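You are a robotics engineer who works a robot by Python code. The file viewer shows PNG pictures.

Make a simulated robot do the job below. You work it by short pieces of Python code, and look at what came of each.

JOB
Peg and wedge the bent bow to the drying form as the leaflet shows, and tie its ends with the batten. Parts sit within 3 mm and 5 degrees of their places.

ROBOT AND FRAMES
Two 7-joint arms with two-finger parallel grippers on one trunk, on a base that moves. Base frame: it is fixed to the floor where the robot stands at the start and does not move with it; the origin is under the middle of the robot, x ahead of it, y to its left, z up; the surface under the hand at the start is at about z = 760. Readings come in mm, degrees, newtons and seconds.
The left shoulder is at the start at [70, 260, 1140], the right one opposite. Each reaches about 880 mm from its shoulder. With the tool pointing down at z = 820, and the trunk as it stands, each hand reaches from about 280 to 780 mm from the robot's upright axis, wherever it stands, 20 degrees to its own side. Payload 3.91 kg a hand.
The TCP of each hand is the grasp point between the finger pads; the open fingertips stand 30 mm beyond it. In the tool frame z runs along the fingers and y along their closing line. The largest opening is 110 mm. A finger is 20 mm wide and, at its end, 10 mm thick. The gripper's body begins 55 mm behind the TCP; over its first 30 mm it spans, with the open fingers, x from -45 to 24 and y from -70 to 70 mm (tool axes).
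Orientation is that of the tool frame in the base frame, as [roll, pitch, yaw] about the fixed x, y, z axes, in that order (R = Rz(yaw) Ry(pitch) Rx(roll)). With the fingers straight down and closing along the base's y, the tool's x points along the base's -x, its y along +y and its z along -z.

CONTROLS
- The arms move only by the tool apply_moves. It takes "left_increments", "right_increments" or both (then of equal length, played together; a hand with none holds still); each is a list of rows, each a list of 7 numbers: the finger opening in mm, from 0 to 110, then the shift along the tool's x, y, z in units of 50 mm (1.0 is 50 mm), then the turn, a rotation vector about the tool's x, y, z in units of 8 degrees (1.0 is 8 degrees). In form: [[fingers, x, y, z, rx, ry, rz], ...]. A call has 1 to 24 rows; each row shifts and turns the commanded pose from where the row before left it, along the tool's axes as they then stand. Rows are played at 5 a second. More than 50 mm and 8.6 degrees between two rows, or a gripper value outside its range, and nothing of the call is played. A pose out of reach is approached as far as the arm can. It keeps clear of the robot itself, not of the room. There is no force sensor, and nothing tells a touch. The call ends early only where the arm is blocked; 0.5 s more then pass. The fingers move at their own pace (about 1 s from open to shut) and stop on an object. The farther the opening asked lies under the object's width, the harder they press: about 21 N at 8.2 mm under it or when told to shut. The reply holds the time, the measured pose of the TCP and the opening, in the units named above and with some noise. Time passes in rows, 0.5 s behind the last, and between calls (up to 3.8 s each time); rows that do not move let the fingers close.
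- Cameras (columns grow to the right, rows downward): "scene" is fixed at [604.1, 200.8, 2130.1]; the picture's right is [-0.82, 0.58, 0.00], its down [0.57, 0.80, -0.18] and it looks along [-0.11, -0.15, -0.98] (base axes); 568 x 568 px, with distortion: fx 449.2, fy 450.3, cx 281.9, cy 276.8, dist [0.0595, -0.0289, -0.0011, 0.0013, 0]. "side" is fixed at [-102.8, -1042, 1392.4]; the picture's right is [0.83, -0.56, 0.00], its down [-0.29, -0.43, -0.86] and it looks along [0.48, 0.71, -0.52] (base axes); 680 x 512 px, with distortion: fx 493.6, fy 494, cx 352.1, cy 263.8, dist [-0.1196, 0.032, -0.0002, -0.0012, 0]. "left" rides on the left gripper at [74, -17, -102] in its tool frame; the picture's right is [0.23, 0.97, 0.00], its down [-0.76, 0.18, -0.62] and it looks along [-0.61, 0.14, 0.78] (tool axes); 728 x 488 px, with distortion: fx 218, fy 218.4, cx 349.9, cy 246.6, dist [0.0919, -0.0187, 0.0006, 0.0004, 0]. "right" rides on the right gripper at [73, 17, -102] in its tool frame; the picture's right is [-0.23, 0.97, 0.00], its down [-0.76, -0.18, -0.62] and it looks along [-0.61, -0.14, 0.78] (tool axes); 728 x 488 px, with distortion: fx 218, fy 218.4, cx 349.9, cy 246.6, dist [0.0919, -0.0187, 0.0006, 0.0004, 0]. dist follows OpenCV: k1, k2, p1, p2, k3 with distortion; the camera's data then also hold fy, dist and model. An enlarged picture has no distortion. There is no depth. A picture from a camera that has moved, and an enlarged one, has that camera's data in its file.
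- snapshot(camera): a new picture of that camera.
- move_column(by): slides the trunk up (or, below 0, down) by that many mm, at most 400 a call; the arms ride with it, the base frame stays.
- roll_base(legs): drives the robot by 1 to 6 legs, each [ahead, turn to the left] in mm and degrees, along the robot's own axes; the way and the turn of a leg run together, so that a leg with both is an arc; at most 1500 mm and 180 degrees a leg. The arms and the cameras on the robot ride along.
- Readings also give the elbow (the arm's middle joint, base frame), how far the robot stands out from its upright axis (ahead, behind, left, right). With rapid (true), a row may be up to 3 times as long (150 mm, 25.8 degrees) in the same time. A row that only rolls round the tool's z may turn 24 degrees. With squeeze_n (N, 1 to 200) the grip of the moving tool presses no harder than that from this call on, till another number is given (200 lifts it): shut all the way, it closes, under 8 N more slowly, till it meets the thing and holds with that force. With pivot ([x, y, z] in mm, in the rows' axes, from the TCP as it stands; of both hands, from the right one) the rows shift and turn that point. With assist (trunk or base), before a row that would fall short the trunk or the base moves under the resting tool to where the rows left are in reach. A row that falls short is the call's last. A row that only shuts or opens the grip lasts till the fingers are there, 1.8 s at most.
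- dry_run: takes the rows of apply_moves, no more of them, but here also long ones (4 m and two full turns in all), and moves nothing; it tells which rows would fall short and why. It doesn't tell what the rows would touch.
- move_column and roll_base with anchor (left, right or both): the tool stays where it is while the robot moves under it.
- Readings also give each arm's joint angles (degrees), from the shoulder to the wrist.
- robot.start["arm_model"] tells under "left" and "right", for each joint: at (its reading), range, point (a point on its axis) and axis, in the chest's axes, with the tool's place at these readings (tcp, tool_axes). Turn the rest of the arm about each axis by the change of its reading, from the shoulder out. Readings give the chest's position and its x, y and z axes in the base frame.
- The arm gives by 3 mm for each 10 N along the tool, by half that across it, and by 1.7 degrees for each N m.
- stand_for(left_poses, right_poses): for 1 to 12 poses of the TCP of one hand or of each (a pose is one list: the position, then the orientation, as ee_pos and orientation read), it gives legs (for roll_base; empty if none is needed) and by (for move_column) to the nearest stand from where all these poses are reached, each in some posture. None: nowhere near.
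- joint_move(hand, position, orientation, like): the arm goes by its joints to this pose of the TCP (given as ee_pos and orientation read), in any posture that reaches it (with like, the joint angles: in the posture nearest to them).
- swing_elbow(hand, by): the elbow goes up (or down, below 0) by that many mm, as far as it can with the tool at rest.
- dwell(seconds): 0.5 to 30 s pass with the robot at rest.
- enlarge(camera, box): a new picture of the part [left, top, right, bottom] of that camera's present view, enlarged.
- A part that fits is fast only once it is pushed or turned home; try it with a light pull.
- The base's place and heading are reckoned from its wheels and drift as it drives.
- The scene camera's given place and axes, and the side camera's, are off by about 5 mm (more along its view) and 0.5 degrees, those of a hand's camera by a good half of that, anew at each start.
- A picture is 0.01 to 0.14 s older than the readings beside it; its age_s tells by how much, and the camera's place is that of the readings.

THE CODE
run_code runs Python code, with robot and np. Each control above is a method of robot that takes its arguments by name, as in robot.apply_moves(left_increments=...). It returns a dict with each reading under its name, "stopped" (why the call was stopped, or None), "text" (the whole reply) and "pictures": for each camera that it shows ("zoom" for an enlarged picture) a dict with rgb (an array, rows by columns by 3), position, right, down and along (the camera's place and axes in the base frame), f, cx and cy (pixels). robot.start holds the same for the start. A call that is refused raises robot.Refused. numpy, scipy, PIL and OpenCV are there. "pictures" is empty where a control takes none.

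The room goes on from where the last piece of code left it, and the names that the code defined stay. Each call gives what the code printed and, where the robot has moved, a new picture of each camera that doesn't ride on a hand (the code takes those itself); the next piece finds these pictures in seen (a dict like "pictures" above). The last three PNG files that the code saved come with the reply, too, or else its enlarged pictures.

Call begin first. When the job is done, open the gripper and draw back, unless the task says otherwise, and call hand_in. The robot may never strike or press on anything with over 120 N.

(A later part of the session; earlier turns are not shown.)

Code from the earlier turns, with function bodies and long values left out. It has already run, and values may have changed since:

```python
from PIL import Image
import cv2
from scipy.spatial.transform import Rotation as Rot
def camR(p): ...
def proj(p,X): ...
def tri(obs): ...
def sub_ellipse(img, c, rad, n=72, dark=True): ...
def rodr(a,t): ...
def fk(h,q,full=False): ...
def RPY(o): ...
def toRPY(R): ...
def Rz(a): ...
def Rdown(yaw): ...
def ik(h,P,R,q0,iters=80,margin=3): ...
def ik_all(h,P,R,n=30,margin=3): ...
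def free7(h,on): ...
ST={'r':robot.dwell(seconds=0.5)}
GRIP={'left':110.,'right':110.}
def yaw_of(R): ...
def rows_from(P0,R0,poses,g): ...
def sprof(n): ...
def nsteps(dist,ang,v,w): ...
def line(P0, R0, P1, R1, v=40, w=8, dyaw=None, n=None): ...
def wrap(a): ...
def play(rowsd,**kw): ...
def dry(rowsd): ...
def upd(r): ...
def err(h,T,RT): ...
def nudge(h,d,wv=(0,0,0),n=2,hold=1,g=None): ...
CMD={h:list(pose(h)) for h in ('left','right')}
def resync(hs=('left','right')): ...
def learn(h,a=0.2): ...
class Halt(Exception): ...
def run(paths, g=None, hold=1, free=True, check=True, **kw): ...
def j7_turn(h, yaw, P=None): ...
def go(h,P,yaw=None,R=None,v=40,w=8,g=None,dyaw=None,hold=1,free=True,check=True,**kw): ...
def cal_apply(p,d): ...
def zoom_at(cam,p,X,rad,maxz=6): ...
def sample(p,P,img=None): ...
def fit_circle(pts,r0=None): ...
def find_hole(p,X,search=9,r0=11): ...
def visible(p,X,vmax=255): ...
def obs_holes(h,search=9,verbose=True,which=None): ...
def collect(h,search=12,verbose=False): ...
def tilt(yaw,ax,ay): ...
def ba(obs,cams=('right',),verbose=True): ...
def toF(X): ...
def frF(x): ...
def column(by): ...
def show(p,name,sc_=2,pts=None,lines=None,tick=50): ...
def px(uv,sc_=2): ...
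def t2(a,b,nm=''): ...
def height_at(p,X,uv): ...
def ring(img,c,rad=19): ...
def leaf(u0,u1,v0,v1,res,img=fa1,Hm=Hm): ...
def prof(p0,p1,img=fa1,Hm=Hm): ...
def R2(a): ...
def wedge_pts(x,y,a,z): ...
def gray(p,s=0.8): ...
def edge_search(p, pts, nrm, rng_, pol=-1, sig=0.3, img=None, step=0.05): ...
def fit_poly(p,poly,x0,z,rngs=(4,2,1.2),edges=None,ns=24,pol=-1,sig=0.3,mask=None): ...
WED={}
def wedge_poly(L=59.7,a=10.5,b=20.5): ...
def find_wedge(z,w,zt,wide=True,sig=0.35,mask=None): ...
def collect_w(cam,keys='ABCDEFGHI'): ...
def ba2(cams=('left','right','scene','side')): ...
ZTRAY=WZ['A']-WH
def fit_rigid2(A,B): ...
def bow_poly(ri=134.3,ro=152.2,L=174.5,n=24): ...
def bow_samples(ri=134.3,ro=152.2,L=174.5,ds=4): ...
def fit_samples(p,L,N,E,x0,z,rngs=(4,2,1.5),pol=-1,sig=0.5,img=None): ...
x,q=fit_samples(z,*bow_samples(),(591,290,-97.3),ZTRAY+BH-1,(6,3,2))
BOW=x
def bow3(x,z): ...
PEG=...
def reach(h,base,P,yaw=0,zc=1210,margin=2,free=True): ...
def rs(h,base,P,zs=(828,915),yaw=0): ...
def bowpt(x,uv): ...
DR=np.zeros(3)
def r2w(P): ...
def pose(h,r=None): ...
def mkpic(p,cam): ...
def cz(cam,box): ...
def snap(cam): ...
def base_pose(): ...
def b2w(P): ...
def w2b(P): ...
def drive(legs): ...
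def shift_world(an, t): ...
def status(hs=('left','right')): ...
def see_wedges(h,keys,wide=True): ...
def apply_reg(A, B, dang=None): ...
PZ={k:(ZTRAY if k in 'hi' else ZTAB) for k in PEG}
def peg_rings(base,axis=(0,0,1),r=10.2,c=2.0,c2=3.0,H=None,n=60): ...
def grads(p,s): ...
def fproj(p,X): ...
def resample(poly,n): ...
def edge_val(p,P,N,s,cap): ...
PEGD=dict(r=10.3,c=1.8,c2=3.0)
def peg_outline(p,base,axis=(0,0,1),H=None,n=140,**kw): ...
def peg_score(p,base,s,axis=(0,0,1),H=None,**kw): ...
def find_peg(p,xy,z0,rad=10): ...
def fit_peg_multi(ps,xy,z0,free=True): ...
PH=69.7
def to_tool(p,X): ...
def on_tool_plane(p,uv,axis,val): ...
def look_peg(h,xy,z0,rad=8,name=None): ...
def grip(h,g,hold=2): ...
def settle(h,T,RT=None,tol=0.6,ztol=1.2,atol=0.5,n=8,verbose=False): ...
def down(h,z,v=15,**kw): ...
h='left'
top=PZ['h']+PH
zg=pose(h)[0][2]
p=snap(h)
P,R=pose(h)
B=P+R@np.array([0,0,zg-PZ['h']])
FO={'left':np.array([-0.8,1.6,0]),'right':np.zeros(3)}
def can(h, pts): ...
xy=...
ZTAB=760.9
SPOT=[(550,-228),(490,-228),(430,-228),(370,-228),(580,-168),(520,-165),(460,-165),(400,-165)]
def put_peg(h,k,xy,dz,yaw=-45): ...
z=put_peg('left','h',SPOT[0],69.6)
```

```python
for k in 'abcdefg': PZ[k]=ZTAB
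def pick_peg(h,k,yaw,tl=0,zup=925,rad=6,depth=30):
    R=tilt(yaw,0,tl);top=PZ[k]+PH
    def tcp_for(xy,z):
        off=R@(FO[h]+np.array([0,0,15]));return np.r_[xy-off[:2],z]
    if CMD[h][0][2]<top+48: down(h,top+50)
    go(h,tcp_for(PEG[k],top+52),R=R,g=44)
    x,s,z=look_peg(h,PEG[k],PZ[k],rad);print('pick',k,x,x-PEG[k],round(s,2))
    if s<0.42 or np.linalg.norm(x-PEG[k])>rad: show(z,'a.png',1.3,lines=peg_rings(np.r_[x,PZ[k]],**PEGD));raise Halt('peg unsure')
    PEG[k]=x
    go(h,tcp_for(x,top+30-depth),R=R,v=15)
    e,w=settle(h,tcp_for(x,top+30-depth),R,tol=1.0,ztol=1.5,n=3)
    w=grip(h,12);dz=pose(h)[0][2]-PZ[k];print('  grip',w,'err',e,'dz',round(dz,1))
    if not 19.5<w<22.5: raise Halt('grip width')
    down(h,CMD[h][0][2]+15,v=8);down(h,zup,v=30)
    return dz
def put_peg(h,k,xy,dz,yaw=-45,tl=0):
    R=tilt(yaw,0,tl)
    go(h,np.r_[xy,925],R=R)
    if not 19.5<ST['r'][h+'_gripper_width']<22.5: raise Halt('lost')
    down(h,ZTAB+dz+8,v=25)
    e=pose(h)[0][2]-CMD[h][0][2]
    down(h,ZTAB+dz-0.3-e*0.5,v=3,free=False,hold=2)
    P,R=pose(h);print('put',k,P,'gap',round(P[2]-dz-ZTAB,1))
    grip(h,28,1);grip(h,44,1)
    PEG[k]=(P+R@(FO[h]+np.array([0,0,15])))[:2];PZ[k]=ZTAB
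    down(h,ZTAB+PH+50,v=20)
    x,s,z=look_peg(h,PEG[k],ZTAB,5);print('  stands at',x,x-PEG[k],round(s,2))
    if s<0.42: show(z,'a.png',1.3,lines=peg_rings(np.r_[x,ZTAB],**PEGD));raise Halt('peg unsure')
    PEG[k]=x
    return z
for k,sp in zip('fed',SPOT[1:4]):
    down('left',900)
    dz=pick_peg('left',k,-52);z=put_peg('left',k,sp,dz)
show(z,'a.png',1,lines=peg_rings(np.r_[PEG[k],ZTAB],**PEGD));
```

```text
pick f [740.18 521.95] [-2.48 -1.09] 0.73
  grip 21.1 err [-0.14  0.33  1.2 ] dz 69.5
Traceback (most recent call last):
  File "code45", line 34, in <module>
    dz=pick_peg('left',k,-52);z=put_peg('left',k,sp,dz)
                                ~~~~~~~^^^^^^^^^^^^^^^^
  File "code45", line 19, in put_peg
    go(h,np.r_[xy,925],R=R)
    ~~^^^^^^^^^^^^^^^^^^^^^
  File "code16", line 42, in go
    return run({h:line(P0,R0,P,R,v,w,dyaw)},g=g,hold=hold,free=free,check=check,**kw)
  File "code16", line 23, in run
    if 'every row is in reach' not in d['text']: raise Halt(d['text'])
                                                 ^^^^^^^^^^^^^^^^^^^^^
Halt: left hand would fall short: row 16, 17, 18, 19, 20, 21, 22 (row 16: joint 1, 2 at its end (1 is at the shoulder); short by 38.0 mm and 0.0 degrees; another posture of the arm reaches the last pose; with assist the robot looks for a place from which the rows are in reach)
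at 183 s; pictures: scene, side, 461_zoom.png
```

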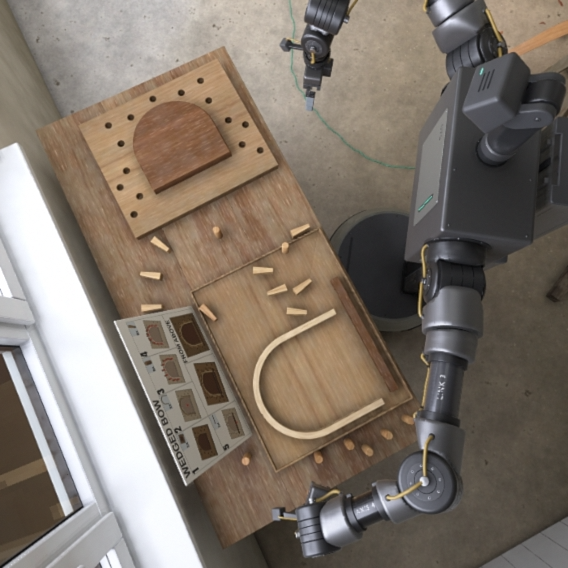

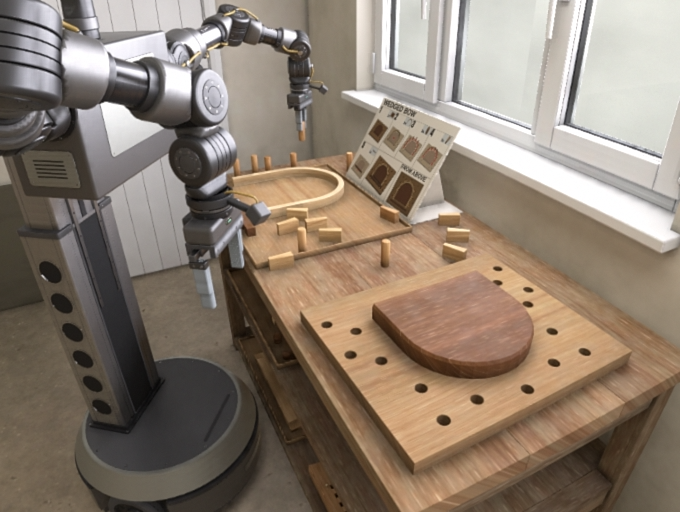

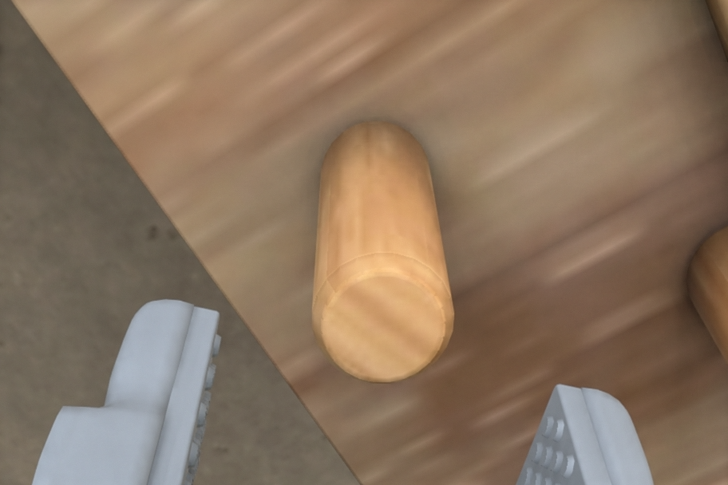

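```python
status(['left']);print(ST['r']['left_elbow'])
for pts in ([((720,300,925),-45),((490,-228,925),-45)],[((720,300,925),-45)],[((720,450,925),-45),((720,300,925),-45),((650,50,925),-45),((490,-228,925),-45)]):
    print(can('left',pts)[:200])
for P in [(740,522,925),(720,400,925),(700,300,925),(650,100,925)]:
    print(P,reach('left',base_pose(),P,-45))
```

```text
left [742.17 522.08 924.3 ] [179.6    0.1  -52.32] w 21.1 q [-0.7, 100.5, -28.1, 67.9, -67.2, 20.5, -118.9]
base [  1.57 137.81 -43.97] chest z 1208.8 t 183.0
[513.1, 529.6, 1261.9]
left hand would fall short: row 19, 20, 21, 22, 23, 24 (row 19: joint 1, 2 at its end (1 is at the shoulder); short by 13.0 mm and 0.0 degrees; another posture of the arm reaches the last pose; with a
every row is in reach
left hand would fall short: row 20, 21, 22, 23, 24 (row 20: joint 1, 2 at its end (1 is at the shoulder); short by 25.0 mm and 0.0 degrees; another posture of the arm reaches the last pose; with assis
(740, 522, 925) [  46.22   93.35  -56.29   63.1   -82.      6.58 -120.09]
(720, 400, 925) None
(700, 300, 925) [ 122.27   78.82 -134.3    97.23  -76.86    4.33  -74.47]
(650, 100, 925) [ 110.86   52.24 -128.68  102.81  -65.99    7.59  -43.16]
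at 183 s; pictures: scene, side
```

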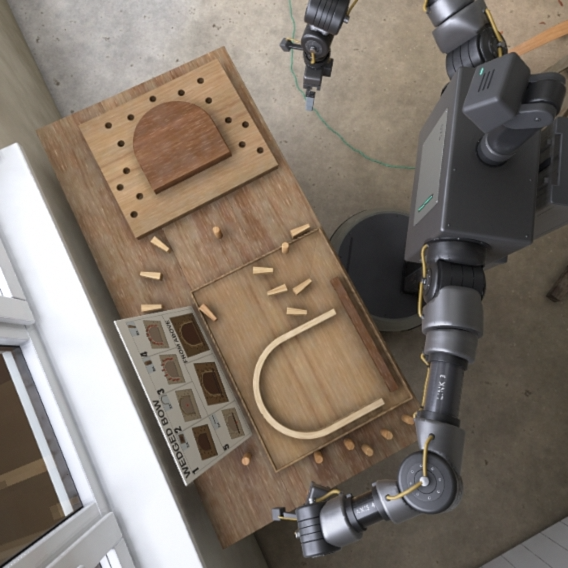

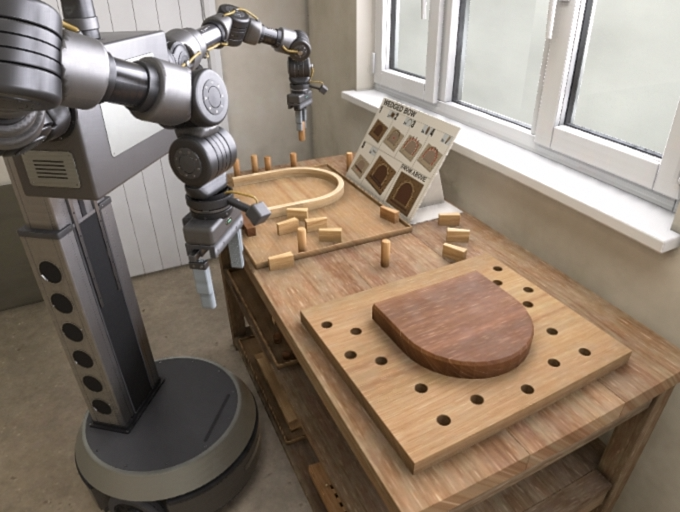

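```python
def jpath(h,q0,q1,n=13):
    b=base_pose();zc=ST['r']['chest position'][2];out=[]
    for s in np.linspace(0,1,n):
        P,R,ax,pt=fk(h,np.array(q0)+s*(np.array(q1)-q0),True)
        out.append(np.r_[b2w(P+[0,0,zc]),np.degrees(np.arccos(-R[2,2])),b2w(pt[3]+[0,0,zc])])
    return np.array(out)
q0=np.array(ST['r']['left_joint angles'])
for P in [(680,250,960),(640,200,960),(600,100,960)]:
    q1=reach('left',base_pose(),P,-45,ST['r']['chest position'][2]);print(P,q1)
    if q1 is not None: print(jpath('left',q0,q1,7).round(0))
```

```text
(680, 250, 960) [ 124.81   73.72 -132.21  104.04  -79.6     6.92  -63.55]
[[ 741.  522.  925.    0.  513.  527. 1263.]
 [ 709.  487.  887.    6.  506.  539. 1233.]
 [ 687.  427.  861.   11.  511.  534. 1205.]
 [ 674.  360.  856.   14.  527.  515. 1190.]
 [ 669.  301.  874.   13.  546.  490. 1195.]
 [ 672.  262.  910.    8.  561.  466. 1222.]
 [ 680.  250.  960.    0.  564.  452. 1265.]]
(640, 200, 960) [ 121.81   68.5  -129.81  113.15  -76.64    6.43  -49.58]
code47:5: RuntimeWarning: invalid value encountered in arccos
  out.append(np.r_[b2w(P+[0,0,zc]),np.degrees(np.arccos(-R[2,2])),b2w(pt[3]+[0,0,zc])])
[[ 741.  522.  925.    0.  513.  527. 1263.]
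 [ 704.  473.  879.    8.  507.  538. 1228.]
 [ 676.  398.  850.   13.  516.  528. 1197.]
 [ 656.  317.  847.   16.  536.  503. 1181.]
 [ 643.  250.  869.   15.  558.  471. 1190.]
 [ 637.  210.  909.    9.  575.  440. 1223.]
 [ 640.  200.  960.   nan  577.  421. 1277.]]
(600, 100, 960) [ 115.59   53.36 -125.49  115.38  -70.66    7.46  -32.43]
[[ 741.  522.  925.    0.  513.  527. 1263.]
 [ 698.  453.  858.   10.  512.  534. 1212.]
 [ 664.  349.  821.   18.  528.  511. 1170.]
 [ 635.  241.  823.   22.  556.  467. 1153.]
 [ 610.  156.  854.   20.  585.  412. 1170.]
 [ 597.  109.  902.   12.  602.  361. 1221.]
 [ 600.  100.  960.    0.  598.  325. 1299.]]
at 183 s; pictures: none, as the robot has not moved
```

```python
def w2r(P): return Rz(-DR[2])@(np.array(P,float)-np.array([DR[0],DR[1],0]))
def jmove(h,P,R,like):
    r=upd(robot.joint_move(hand=h,position=[float(x) for x in w2r(P)],orientation=[float(x) for x in toRPY(Rz(-DR[2])@R)],like=[float(x) for x in like]))
    st=r.get('stopped');upd(robot.dwell(seconds=0.5));resync()
    if st: raise Halt(st)
q1=reach('left',base_pose(),(680,250,960),-45,1209)
column(130)
jmove('left',(680,250,1090),Rdown(-45),q1);status(['left'])
go('left',(620,50,1090),-45)
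column(-130);status()
p=snap('left');P,R=pose('left');B=P+R@np.array([-.8,1.6,69.5])
z=zoom_at('left',p,P+R@np.array([0,0,35]),42);show(z,'a.png',1,lines=peg_rings(B,-R[:,2],**PEGD));
```

```text
left [ 680.51  249.5  1089.  ] [-179.9    -0.1   -44.92] w 21.1 q [121.7, 74.5, -126.9, 103.9, -82.1, 6.2, -63.8]
base [  2.28 138.11 -43.96] chest z 1335.1 t 190.8
left [618.7   51.53 961.1 ] [179.8    0.   -45.02] w 21.1 q [111.3, 46.8, -121.1, 105.3, -71.4, 10.0, -34.7]
right [ 103.91 -376.7   980.8 ] [-179.9    -0.2   -44.22] w 109.9 q [119.3, 42.7, -125.6, 127.2, -65.5, 8.0, -10.1]
base [  2.08 138.71 -43.96] chest z 1208.4 t 195.3
at 195 s; pictures: scene, side, a.png
```

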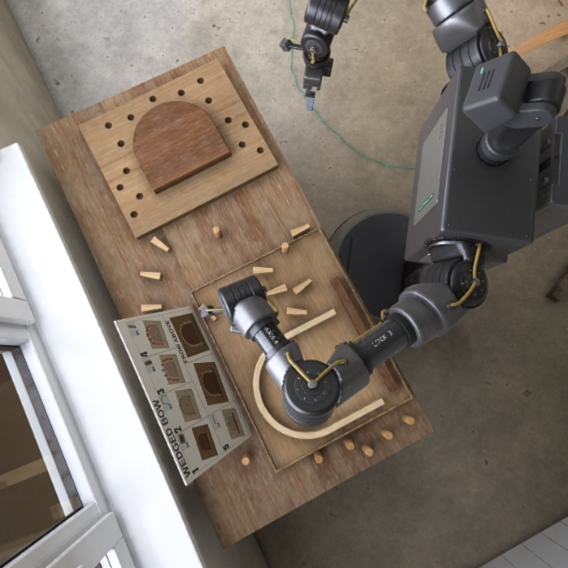

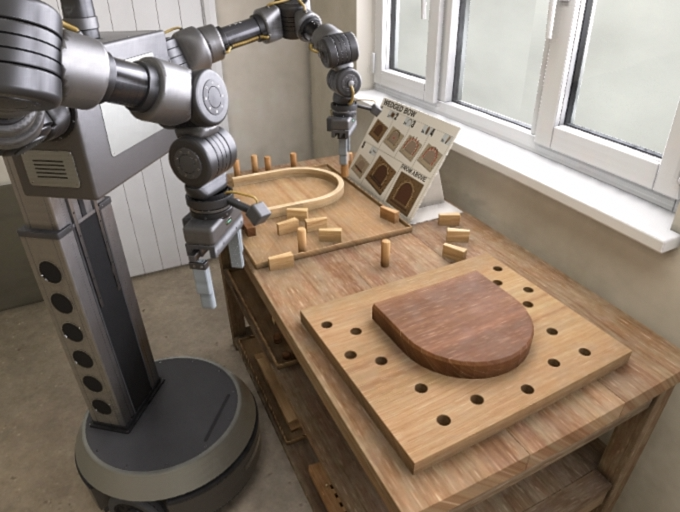

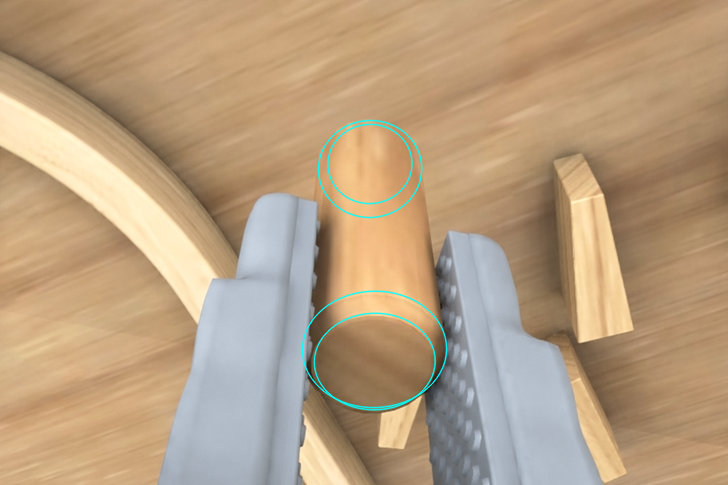

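```python
z=put_peg('left','f',SPOT[1],69.5)
b=base_pose()
for hd in (-44,-30,-15,-5):
    print(hd,{k:[None if (q:=reach('left',np.r_[b[:2],hd],np.r_[PEG[k],z_],-45)) is None else int(q[1]) for z_ in (830,925)] for k in 'abcdeg'})
Image.fromarray(z['rgb']).save('a.png')
```

```text
put f [ 488.72 -227.1   829.6 ] gap -0.8
  stands at [ 488.45 -228.34] [ 1.49 -0.61] 0.7
-44 {'a': [142, 141], 'b': [130, 130], 'c': [122, 121], 'd': [114, 113], 'e': [98, 100], 'g': [57, 60]}
-30 {'a': [117, 116], 'b': [105, 106], 'c': [95, 98], 'd': [85, 92], 'e': [70, 73], 'g': [None, None]}
-15 {'a': [83, None], 'b': [73, 77], 'c': [64, 68], 'd': [56, 59], 'e': [42, 45], 'g': [None, None]}
-5 {'a': [63, 67], 'b': [55, 58], 'c': [46, 49], 'd': [39, 41], 'e': [24, 26], 'g': [None, None]}
at 203 s; pictures: scene, side, a.png
```

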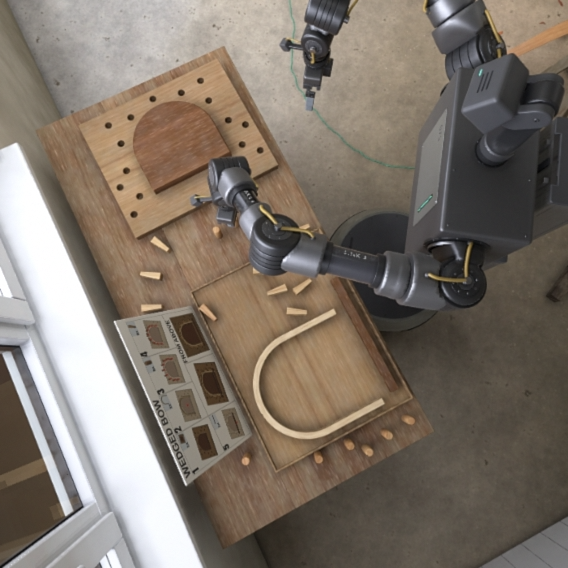

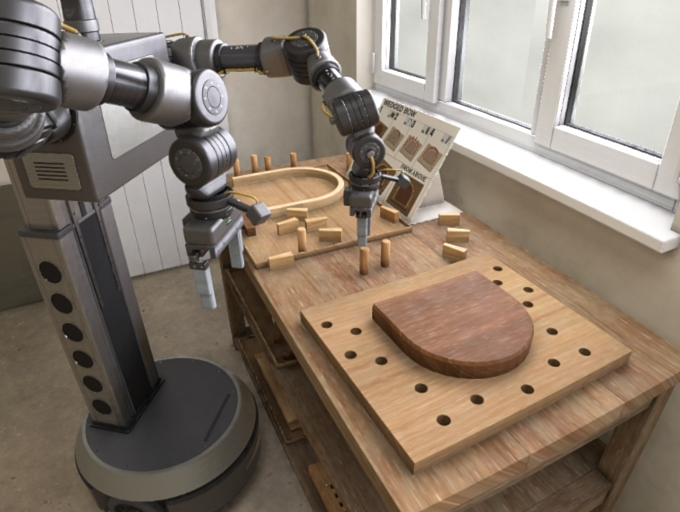

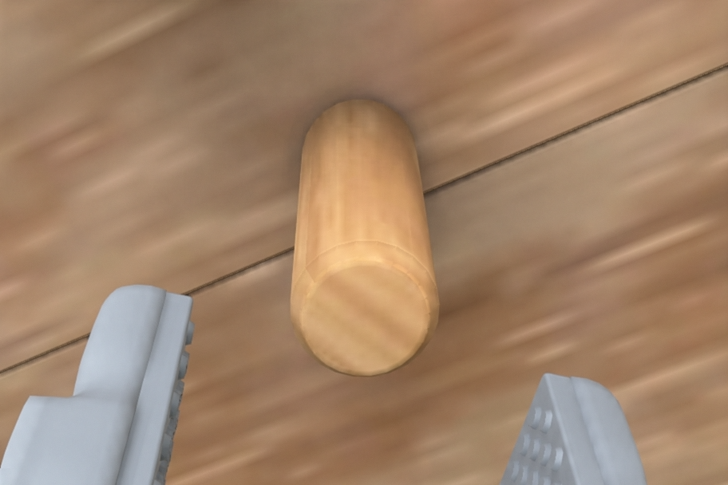

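```python
down('left',925)
go('left',(700,220,925),95,dyaw=140)
R=tilt(95,0,-12)
go('left',(790,385,905),R=R)
off=R@(FO['left']+np.array([0,0,15]))
go('left',np.r_[PEG['g']-off[:2],ZTAB+PH+52],R=R,v=20);status(['left'])
x,s,z=look_peg('left',PEG['g'],ZTAB,6);print(x,s)
Image.fromarray(snap('left')['rgb']).save('a.png')
sd=snap('side');show(zoom_at('side',sd,(845,365,920),200),'b.png',1.3);
```

```text
left [845.15 368.06 881.7 ] [-179.9    12.1    94.78] w 44.0 q [91.4, 64.6, -125.3, 35.2, -63.1, 38.4, 27.8]
base [  1.28 138.81 -43.96] chest z 1208.9 t 212.0
[844.64 364.04] 0.6336265277961136
at 212 s; pictures: scene, side, a.png, b.png
```

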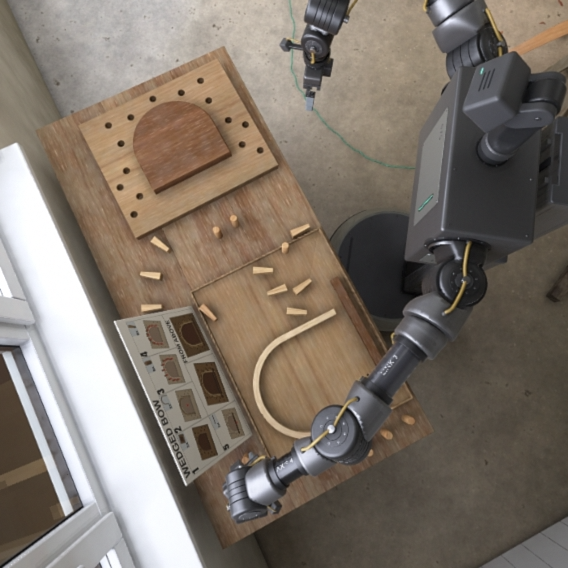

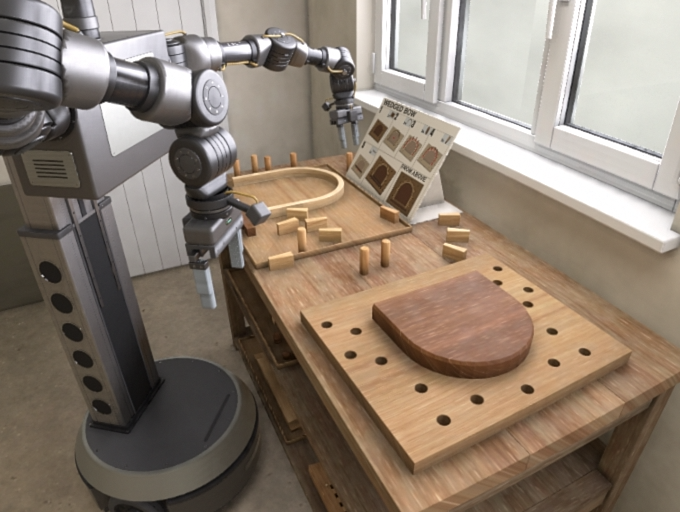

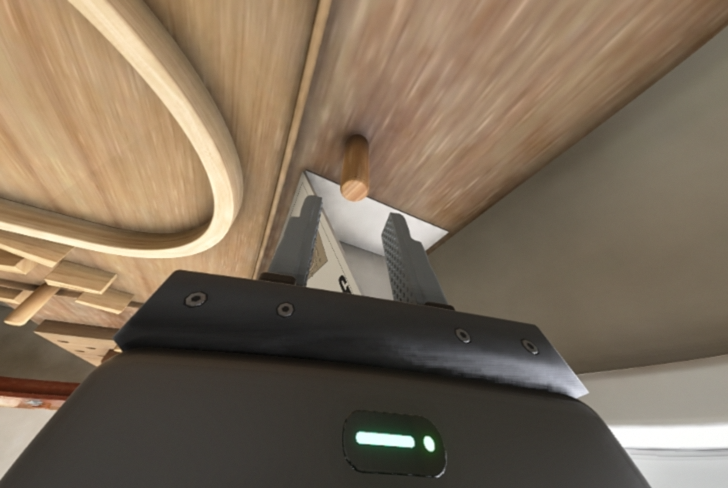

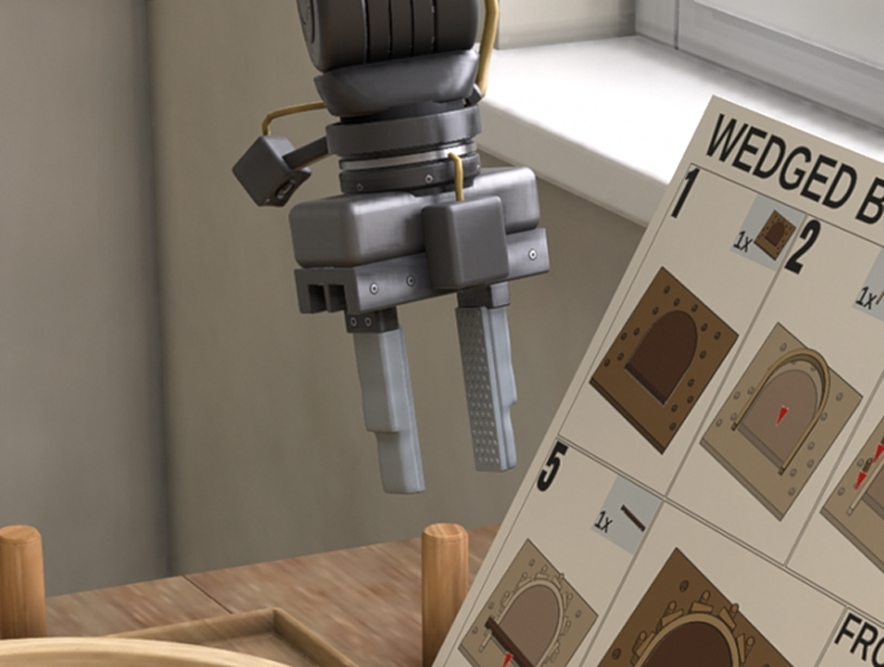

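```python
dz=pick_peg('left','g',95,-12,zup=915)
go('left',(790,385,925),R=tilt(95,0,-12),v=25)
go('left',(700,220,930),R=tilt(95,0,-12))
go('left',(580,0,930),R=tilt(20,0,-12))
z=put_peg('left','g',SPOT[2],dz,-45,-12)
show(z,'a.png',1,lines=peg_rings(np.r_[PEG['g'],ZTAB],**PEGD));
```

```text
pick g [844.63 363.98] [-0.79 -0.81] 0.64
  grip 20.9 err [-0.36 -0.44 -0.2 ] dz 69.5
put g [ 430.51 -229.68  831.3 ] gap 0.9
  stands at [ 428.09 -227.8 ] [1.48 0.28] 0.67
at 233 s; pictures: scene, side, a.png
```

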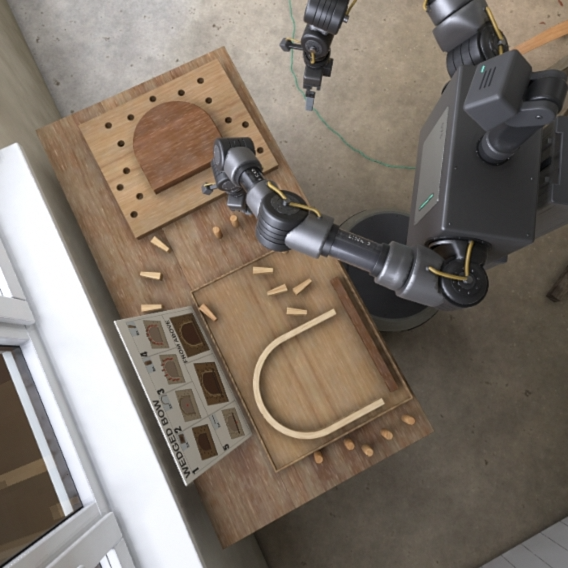

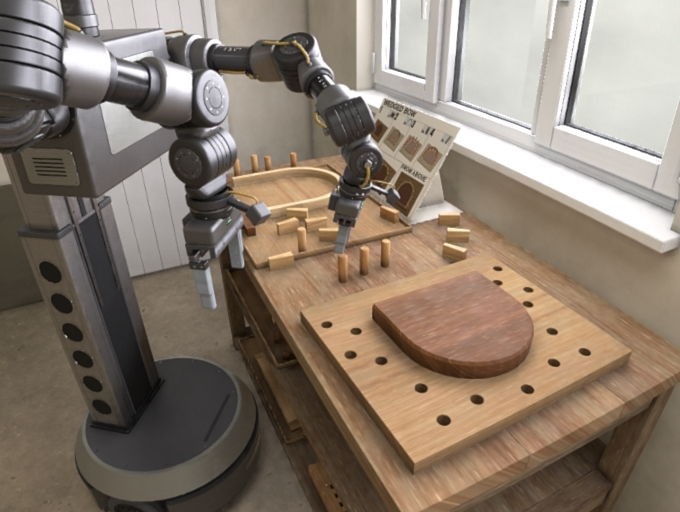

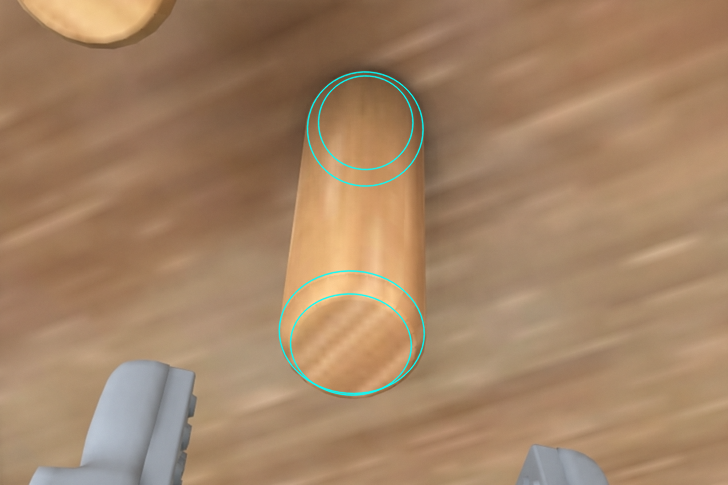

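```python
def turn_to(hd):
    d=hd-base_pose()[2]
    if abs(d)>1: drive([(0,d)])
def relay(k,sp):
    go('left',b2w((500,250,925)),base_pose()[2]-20)
    turn_to(-6)
    dz=pick_peg('left',k,-52,rad=7)
    go('left',b2w((500,250,925)),base_pose()[2]-20)
    turn_to(-44)
    return put_peg('left',k,sp,dz)
down('left',925)
for k,sp in zip('ed',SPOT[3:5]): z=relay(k,sp)
show(z,'a.png',1,lines=peg_rings(np.r_[PEG[k],ZTAB],**PEGD));
```

```text
base [  1.88 138.61  -6.57] [2.0, 140.1, -6.5]
pick e [680.57 468.62] [ 1.95 -6.7 ] 0.72
  grip 20.8 err [ 0.76 -0.13  0.1 ] dz 68.4
base [  2.68 138.41 -43.48] [3.0, 138.2, -43.0]
put e [ 368.52 -227.05  828.7 ] gap -0.6
  stands at [ 368.38 -227.5 ] [1.6  0.11] 0.67
base [  2.07 137.71  -7.21] [2.3, 137.4, -7.4]
pick d [587.27 492.06] [-0.31 -4.83] 0.68
  grip 20.9 err [-0.88  0.13  0.7 ] dz 68.7
base [  3.08 138.21 -43.78] [3.5, 142.7, -43.7]
put d [ 579.74 -169.79  829.1 ] gap -0.5
  stands at [ 580.08 -170.55] [ 1.95 -0.22] 0.66
at 289 s; pictures: scene, side, a.png
```

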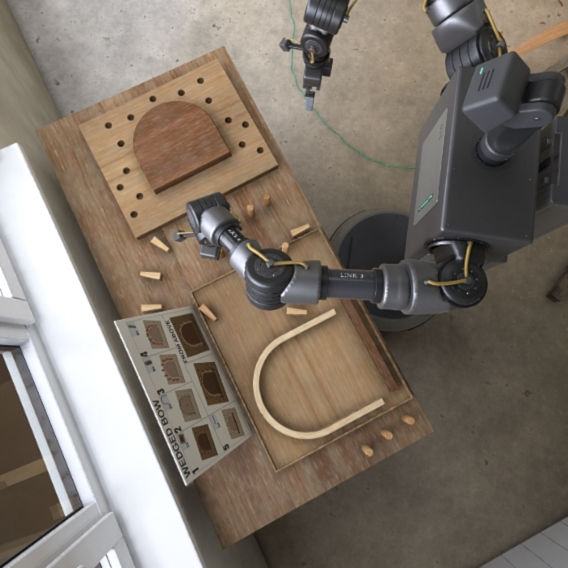

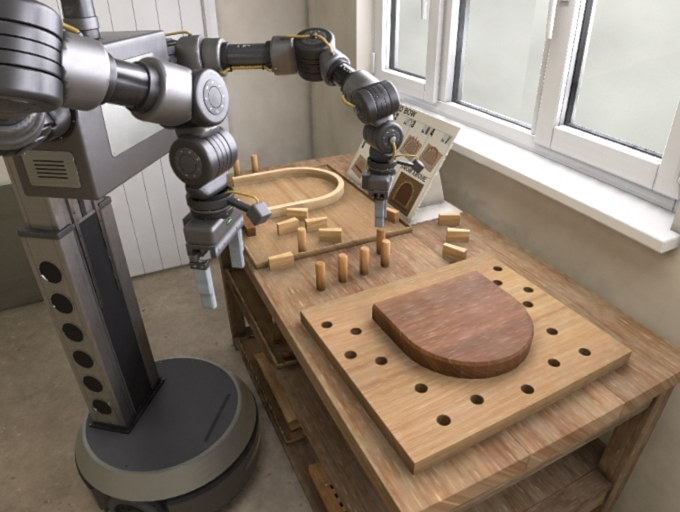

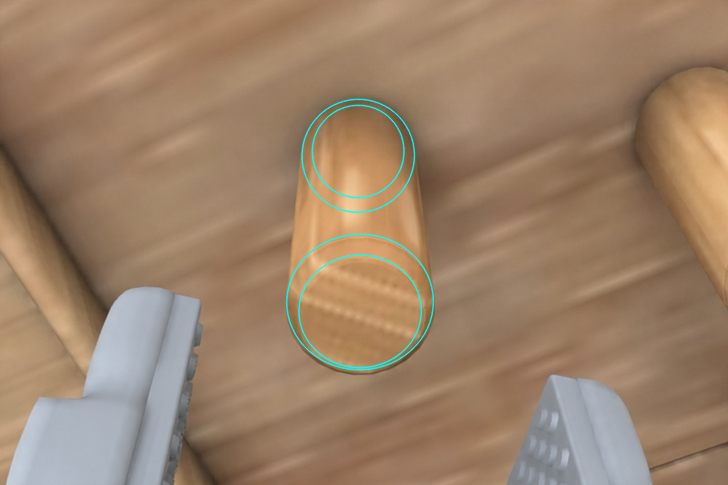

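```python
def relay(k,sp):
    down('left',915)
    go('left',b2w((500,250,925)),base_pose()[2]-20)
    turn_to(-4)
    PEG[k]=PEG[k]+np.array([1,-4])
    dz=pick_peg('left',k,-52,rad=8,zup=915)
    go('left',b2w((500,250,925)),base_pose()[2]-20)
    turn_to(-44)
    return put_peg('left',k,sp,dz)
for k,sp in zip('cba',SPOT[5:8]): z=relay(k,sp)
down('left',940)
Image.fromarray(snap('left')['rgb']).save('a.png')
```

```text
base [  1.77 137.81  -4.71] [0.3, 140.8, -4.8]
pick c [557.65 532.67] [ 1.7  -1.85] 0.75
  grip 20.9 err [ 0.91 -0.33  0.9 ] dz 68.5
base [  3.08 138.11 -43.45] [2.9, 140.3, -43.4]
put c [ 518.84 -167.36  829.8 ] gap 0.4
  stands at [ 517.69 -166.51] [0.55 1.49] 0.69
base [  2.58 138.21  -4.47] [1.4, 137.9, -4.5]
pick b [486.91 530.46] [ 1.02 -0.71] 0.71
  grip 21.2 err [-0.33  0.51  1.4 ] dz 68.1
base [  3.07 137.61 -44.19] [0.3, 140.7, -44.2]
put b [ 459.75 -165.84  829.2 ] gap 0.2
  stands at [ 457.11 -164.49] [-1.03  1.94] 0.65
base [  1.97 137.61  -4.95] [4.3, 139.7, -4.8]
pick a [410.89 536.27] [-0.69  0.82] 0.72
  grip 21.1 err [ 0.94 -0.04  0.  ] dz 69.6
base [  1.98 138.51 -43.86] [3.0, 139.1, -43.8]
put a [ 400.75 -165.62  830.1 ] gap -0.4
  stands at [ 400.55 -165.68] [1.48 0.45] 0.68
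at 370 s; pictures: scene, side, a.png
```

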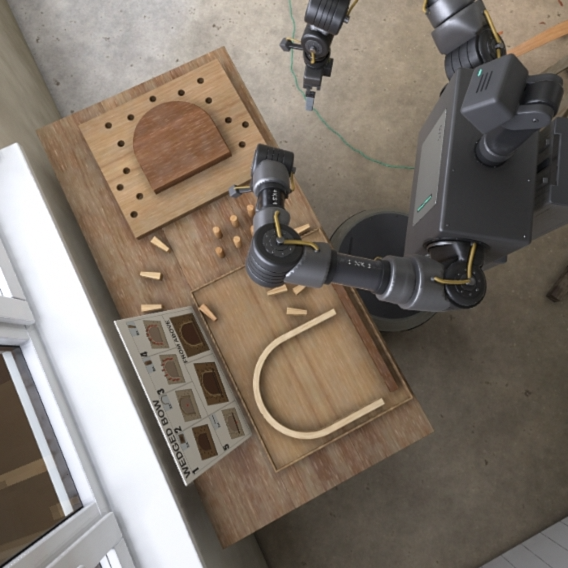

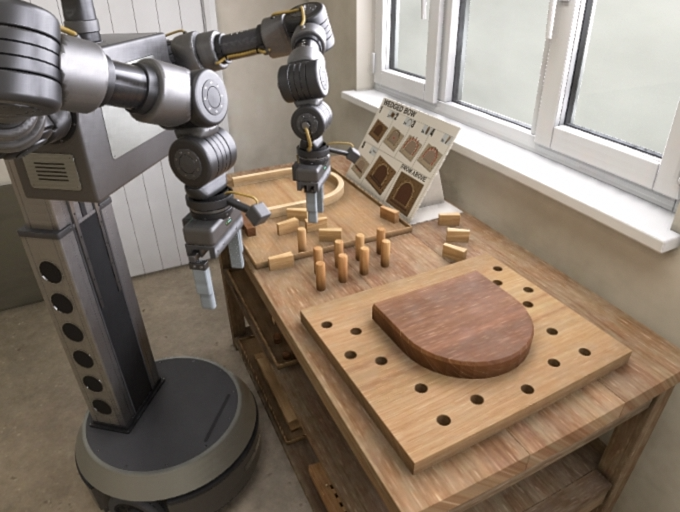

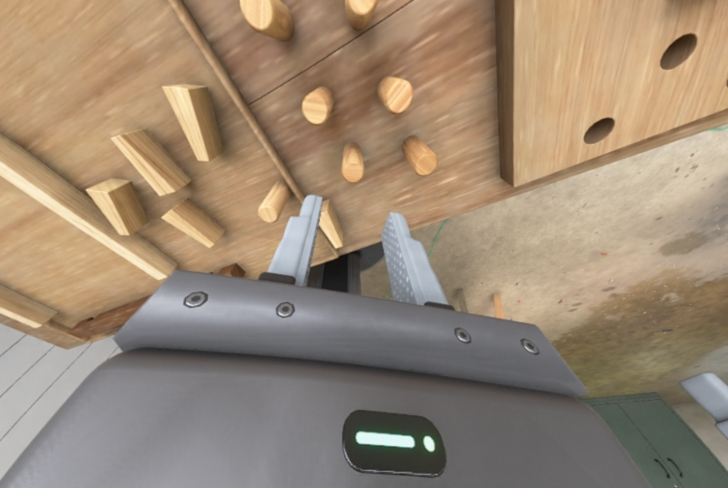

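```python
go('left',b2w((480,300,950)),base_pose()[2]-20)
turn_to(17)
go('right',(520,30,950),20,g=60)
o=see_wedges('right','ABCDEF')
apply_reg([o[k][:2] for k in o],[WED[k][:2] for k in o],dang=None if len(o)<2 else float(np.mean([WED[k][2]-o[k][2] for k in o])))
BOW_L=np.array([-143.8,-163]);BOW_R=np.array([84.2,116.6])
def bow_grips(x,z):
    # tool yaw: left along the leg toward the apex; right along the tangent toward the apex
    return {'left':(np.r_[bowpt(x,BOW_L),z],Rdown(x[2]+90)),'right':(np.r_[bowpt(x,BOW_R),z],Rdown(x[2]+54.2+90))}
G=bow_grips(BOW,860);print({h:(G[h][0],yaw_of(G[h][1])) for h in G})
for h in G:
    go(h,G[h][0]+[0,0,60],R=G[h][1],g=44);go(h,G[h][0],R=G[h][1],v=20)
status()
upd(robot.dwell(seconds=0.5))
pl=snap('left');pr=snap('right')
show(pl,'a.png',1.6,lines=[bow3(BOW,ZTRAY+29)]);show(pr,'b.png',1.6,lines=[bow3(BOW,ZTRAY+29)]);
```

```text
base [  2.87 137.21  17.32] [-3.3, 139.0, 17.4]
A [-0.96 -4.77 -0.45] 1.0 0.13 True
B [-0.11 -4.89 -0.73] 1.0 0.18 True
C [-0.88 -5.55 -0.59] 0.97 0.14 True
D [-1.55 -5.96 -0.61] 0.71 0.17 False
reg 0.59 [0.65 5.07] res [0.29 0.35 0.27] DR [ 2.18 -1.62  0.47]
{'left': (array([450.4 , 457.87, 860.  ]), np.float64(-7.897727935378314)), 'right': (array([696.02, 193.61, 860.  ]), np.float64(46.3022720646217))}
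left [450.08 460.39 857.4 ] [-179.9     0.3    -7.93] w 43.9 q [96.5, 18.7, -119.3, 95.7, -62.6, 3.7, -39.6]
right [697.09 193.01 860.3 ] [180.     0.1   46.17] w 44.0 q [92.1, -0.9, -133.5, 41.3, -59.3, 32.8, -67.7]
base [  3.02 137.99  17.92] chest z 1203.6 t 384.2
at 385 s; pictures: scene, side, a.png, b.png
```

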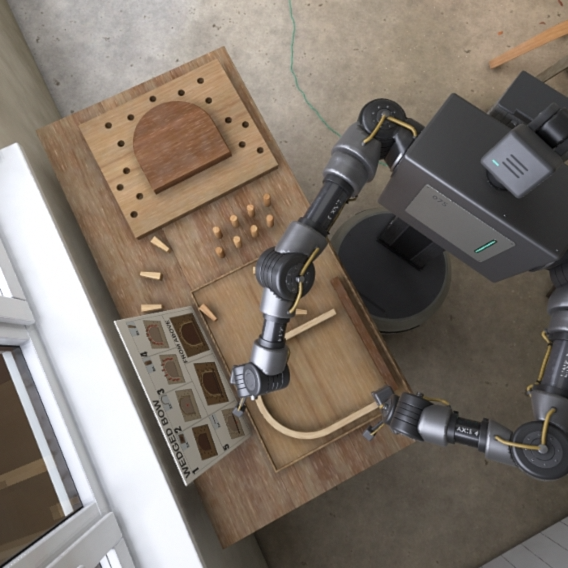

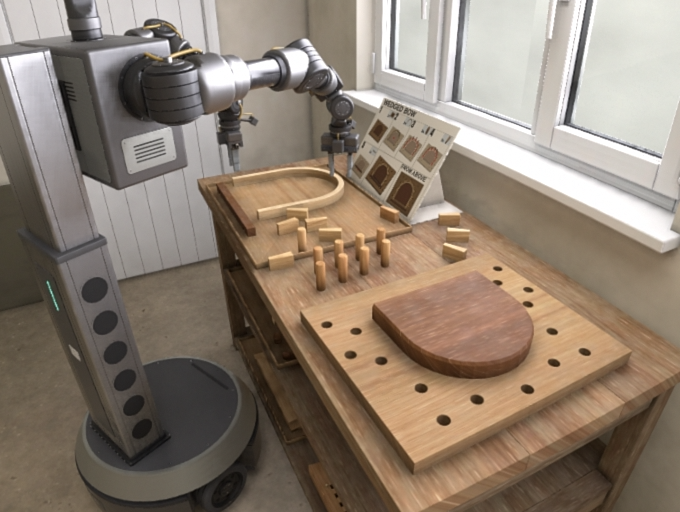

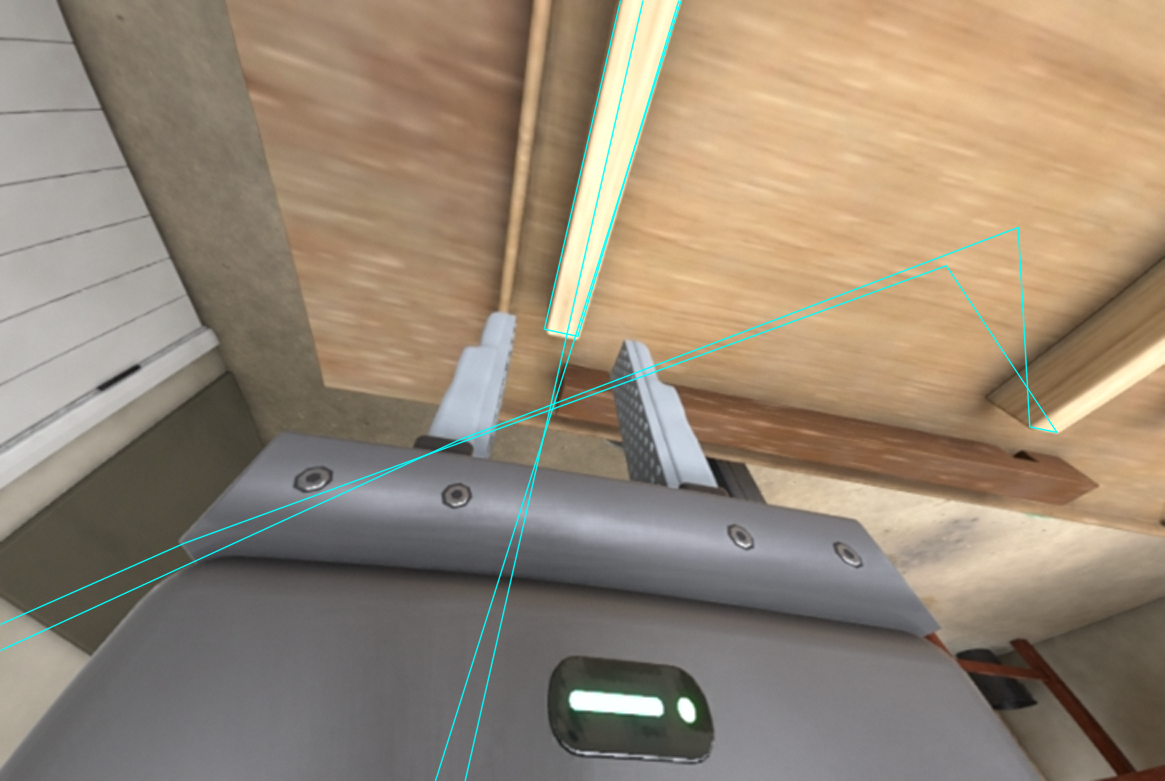

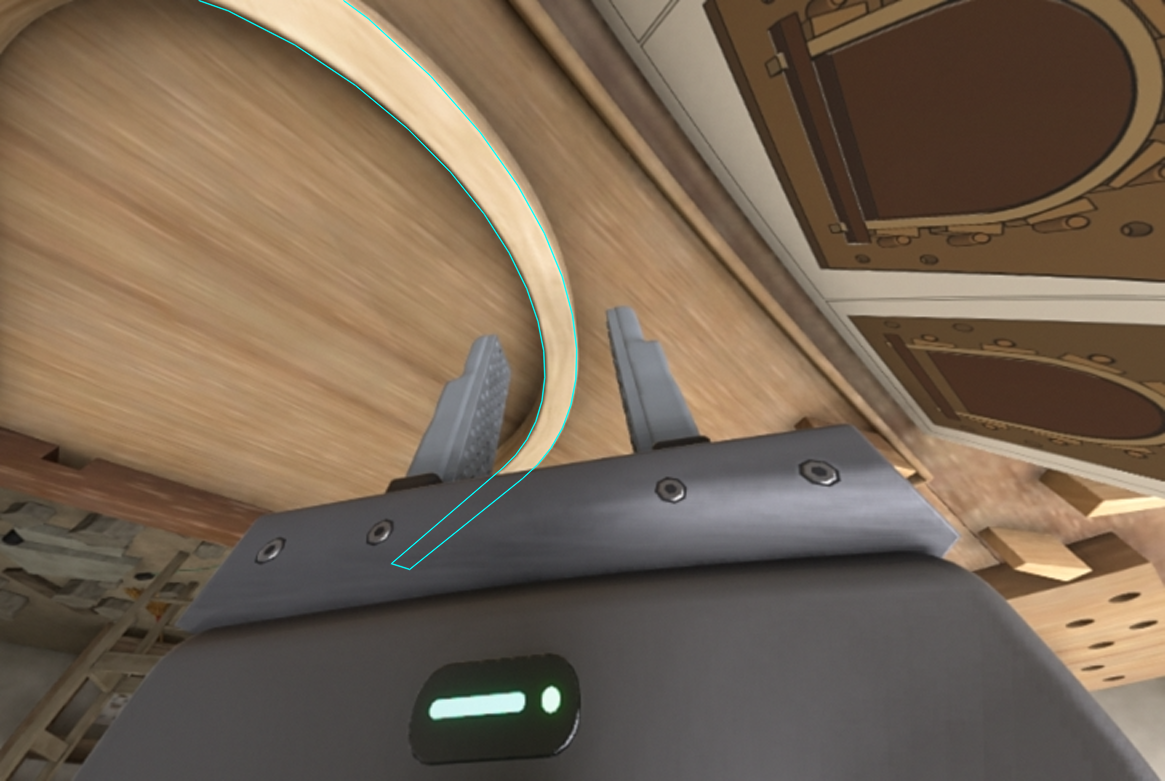

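```python
BL_,BN_,BE_=bow_samples(135.0,152.7,175.3,2)
def bow_local(p,x,zt,cen,rad=45,rng_=4):
    m=np.linalg.norm(BL_-cen,axis=1)<rad
    P=BL_[m]@R2(x[2]).T+x[:2];N=BN_[m]@R2(x[2]).T
    s,st=edge_search(p,np.c_[P,np.full(len(P),zt)],np.c_[N,np.zeros(len(P))],rng_,-1,0.3)
    return {int(e):(round(float(np.median(s[(BE_[m]==e)&(st>0)])),2),round(float(np.std(s[(BE_[m]==e)&(st>0)])),2)) for e in set(BE_[m]) if ((BE_[m]==e)&(st>0)).any()}
zl=zoom_at('left',pl,np.r_[bowpt(BOW,BOW_L+[0,12]),790],42);zr=zoom_at('right',pr,np.r_[bowpt(BOW,BOW_R),790],42)
print(bow_local(zl,BOW,ZTRAY+28.5,BOW_L+[0,10],30),bow_local(zr,BOW,ZTRAY+28.5,BOW_R,25))
def bow_poly(ri=135.0,ro=152.7,L=175.3,n=48):
    th=np.linspace(0,np.pi,n+1);s=np.linspace(-L,0,12)[:-1];o=np.ones(11)
    return np.r_[np.c_[ro*o,s],np.c_[ro*np.cos(th),ro*np.sin(th)],np.c_[-ro*o,s[::-1]],np.c_[-ri*o,s],np.c_[ri*np.cos(th[::-1]),ri*np.sin(th[::-1])],np.c_[ri*o,s[::-1]]]
def show(p,name,sc_=2,pts=None,lines=None,col=(0,255,255)):
    im=cv2.resize(p['rgb'],None,fx=sc_,fy=sc_,interpolation=cv2.INTER_CUBIC).copy()
    f=lambda uv:tuple(np.round(((np.array(uv)+0.5)*sc_-0.5)*16).astype(int).tolist())
    if pts is not None:
        for uv in proj(p,pts): cv2.circle(im,f(uv),32,(255,0,0),-1,cv2.LINE_AA,4)
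    for L in (lines or []):
        L=np.array(L,float);uv=proj(p,L);c=(L-p['position'])@camR(p);ok=(c[:,2]>10)&((c[:,0]**2+c[:,1]**2)<4*c[:,2]**2)
        for j in range(len(L)-1):
            if ok[j] and ok[j+1]: cv2.line(im,f(uv[j]),f(uv[j+1]),col,1,cv2.LINE_AA,4)
    if name: Image.fromarray(im).save(name)
    return im
show(zl,'a.png',1.4,lines=[bow3(BOW,ZTRAY+28.5)]);show(zr,'b.png',1.4,lines=[bow3(BOW,ZTRAY+28.5)]);
sd=snap('side');zs=zoom_at('side',sd,(293,-75,770),30)
show(zs,'c.png',1.3,lines=[[(293,-76,z_),(330,-80,z_)] for z_ in (761,771,776,781)]);
```

```text
{2: (-2.2, 0.04), 5: (1.9, 0.04), 7: (1.75, 0.03)} {1: (1.02, 0.91), 4: (-0.25, 0.03)}
at 385 s; pictures: a.png, b.png, c.png
```

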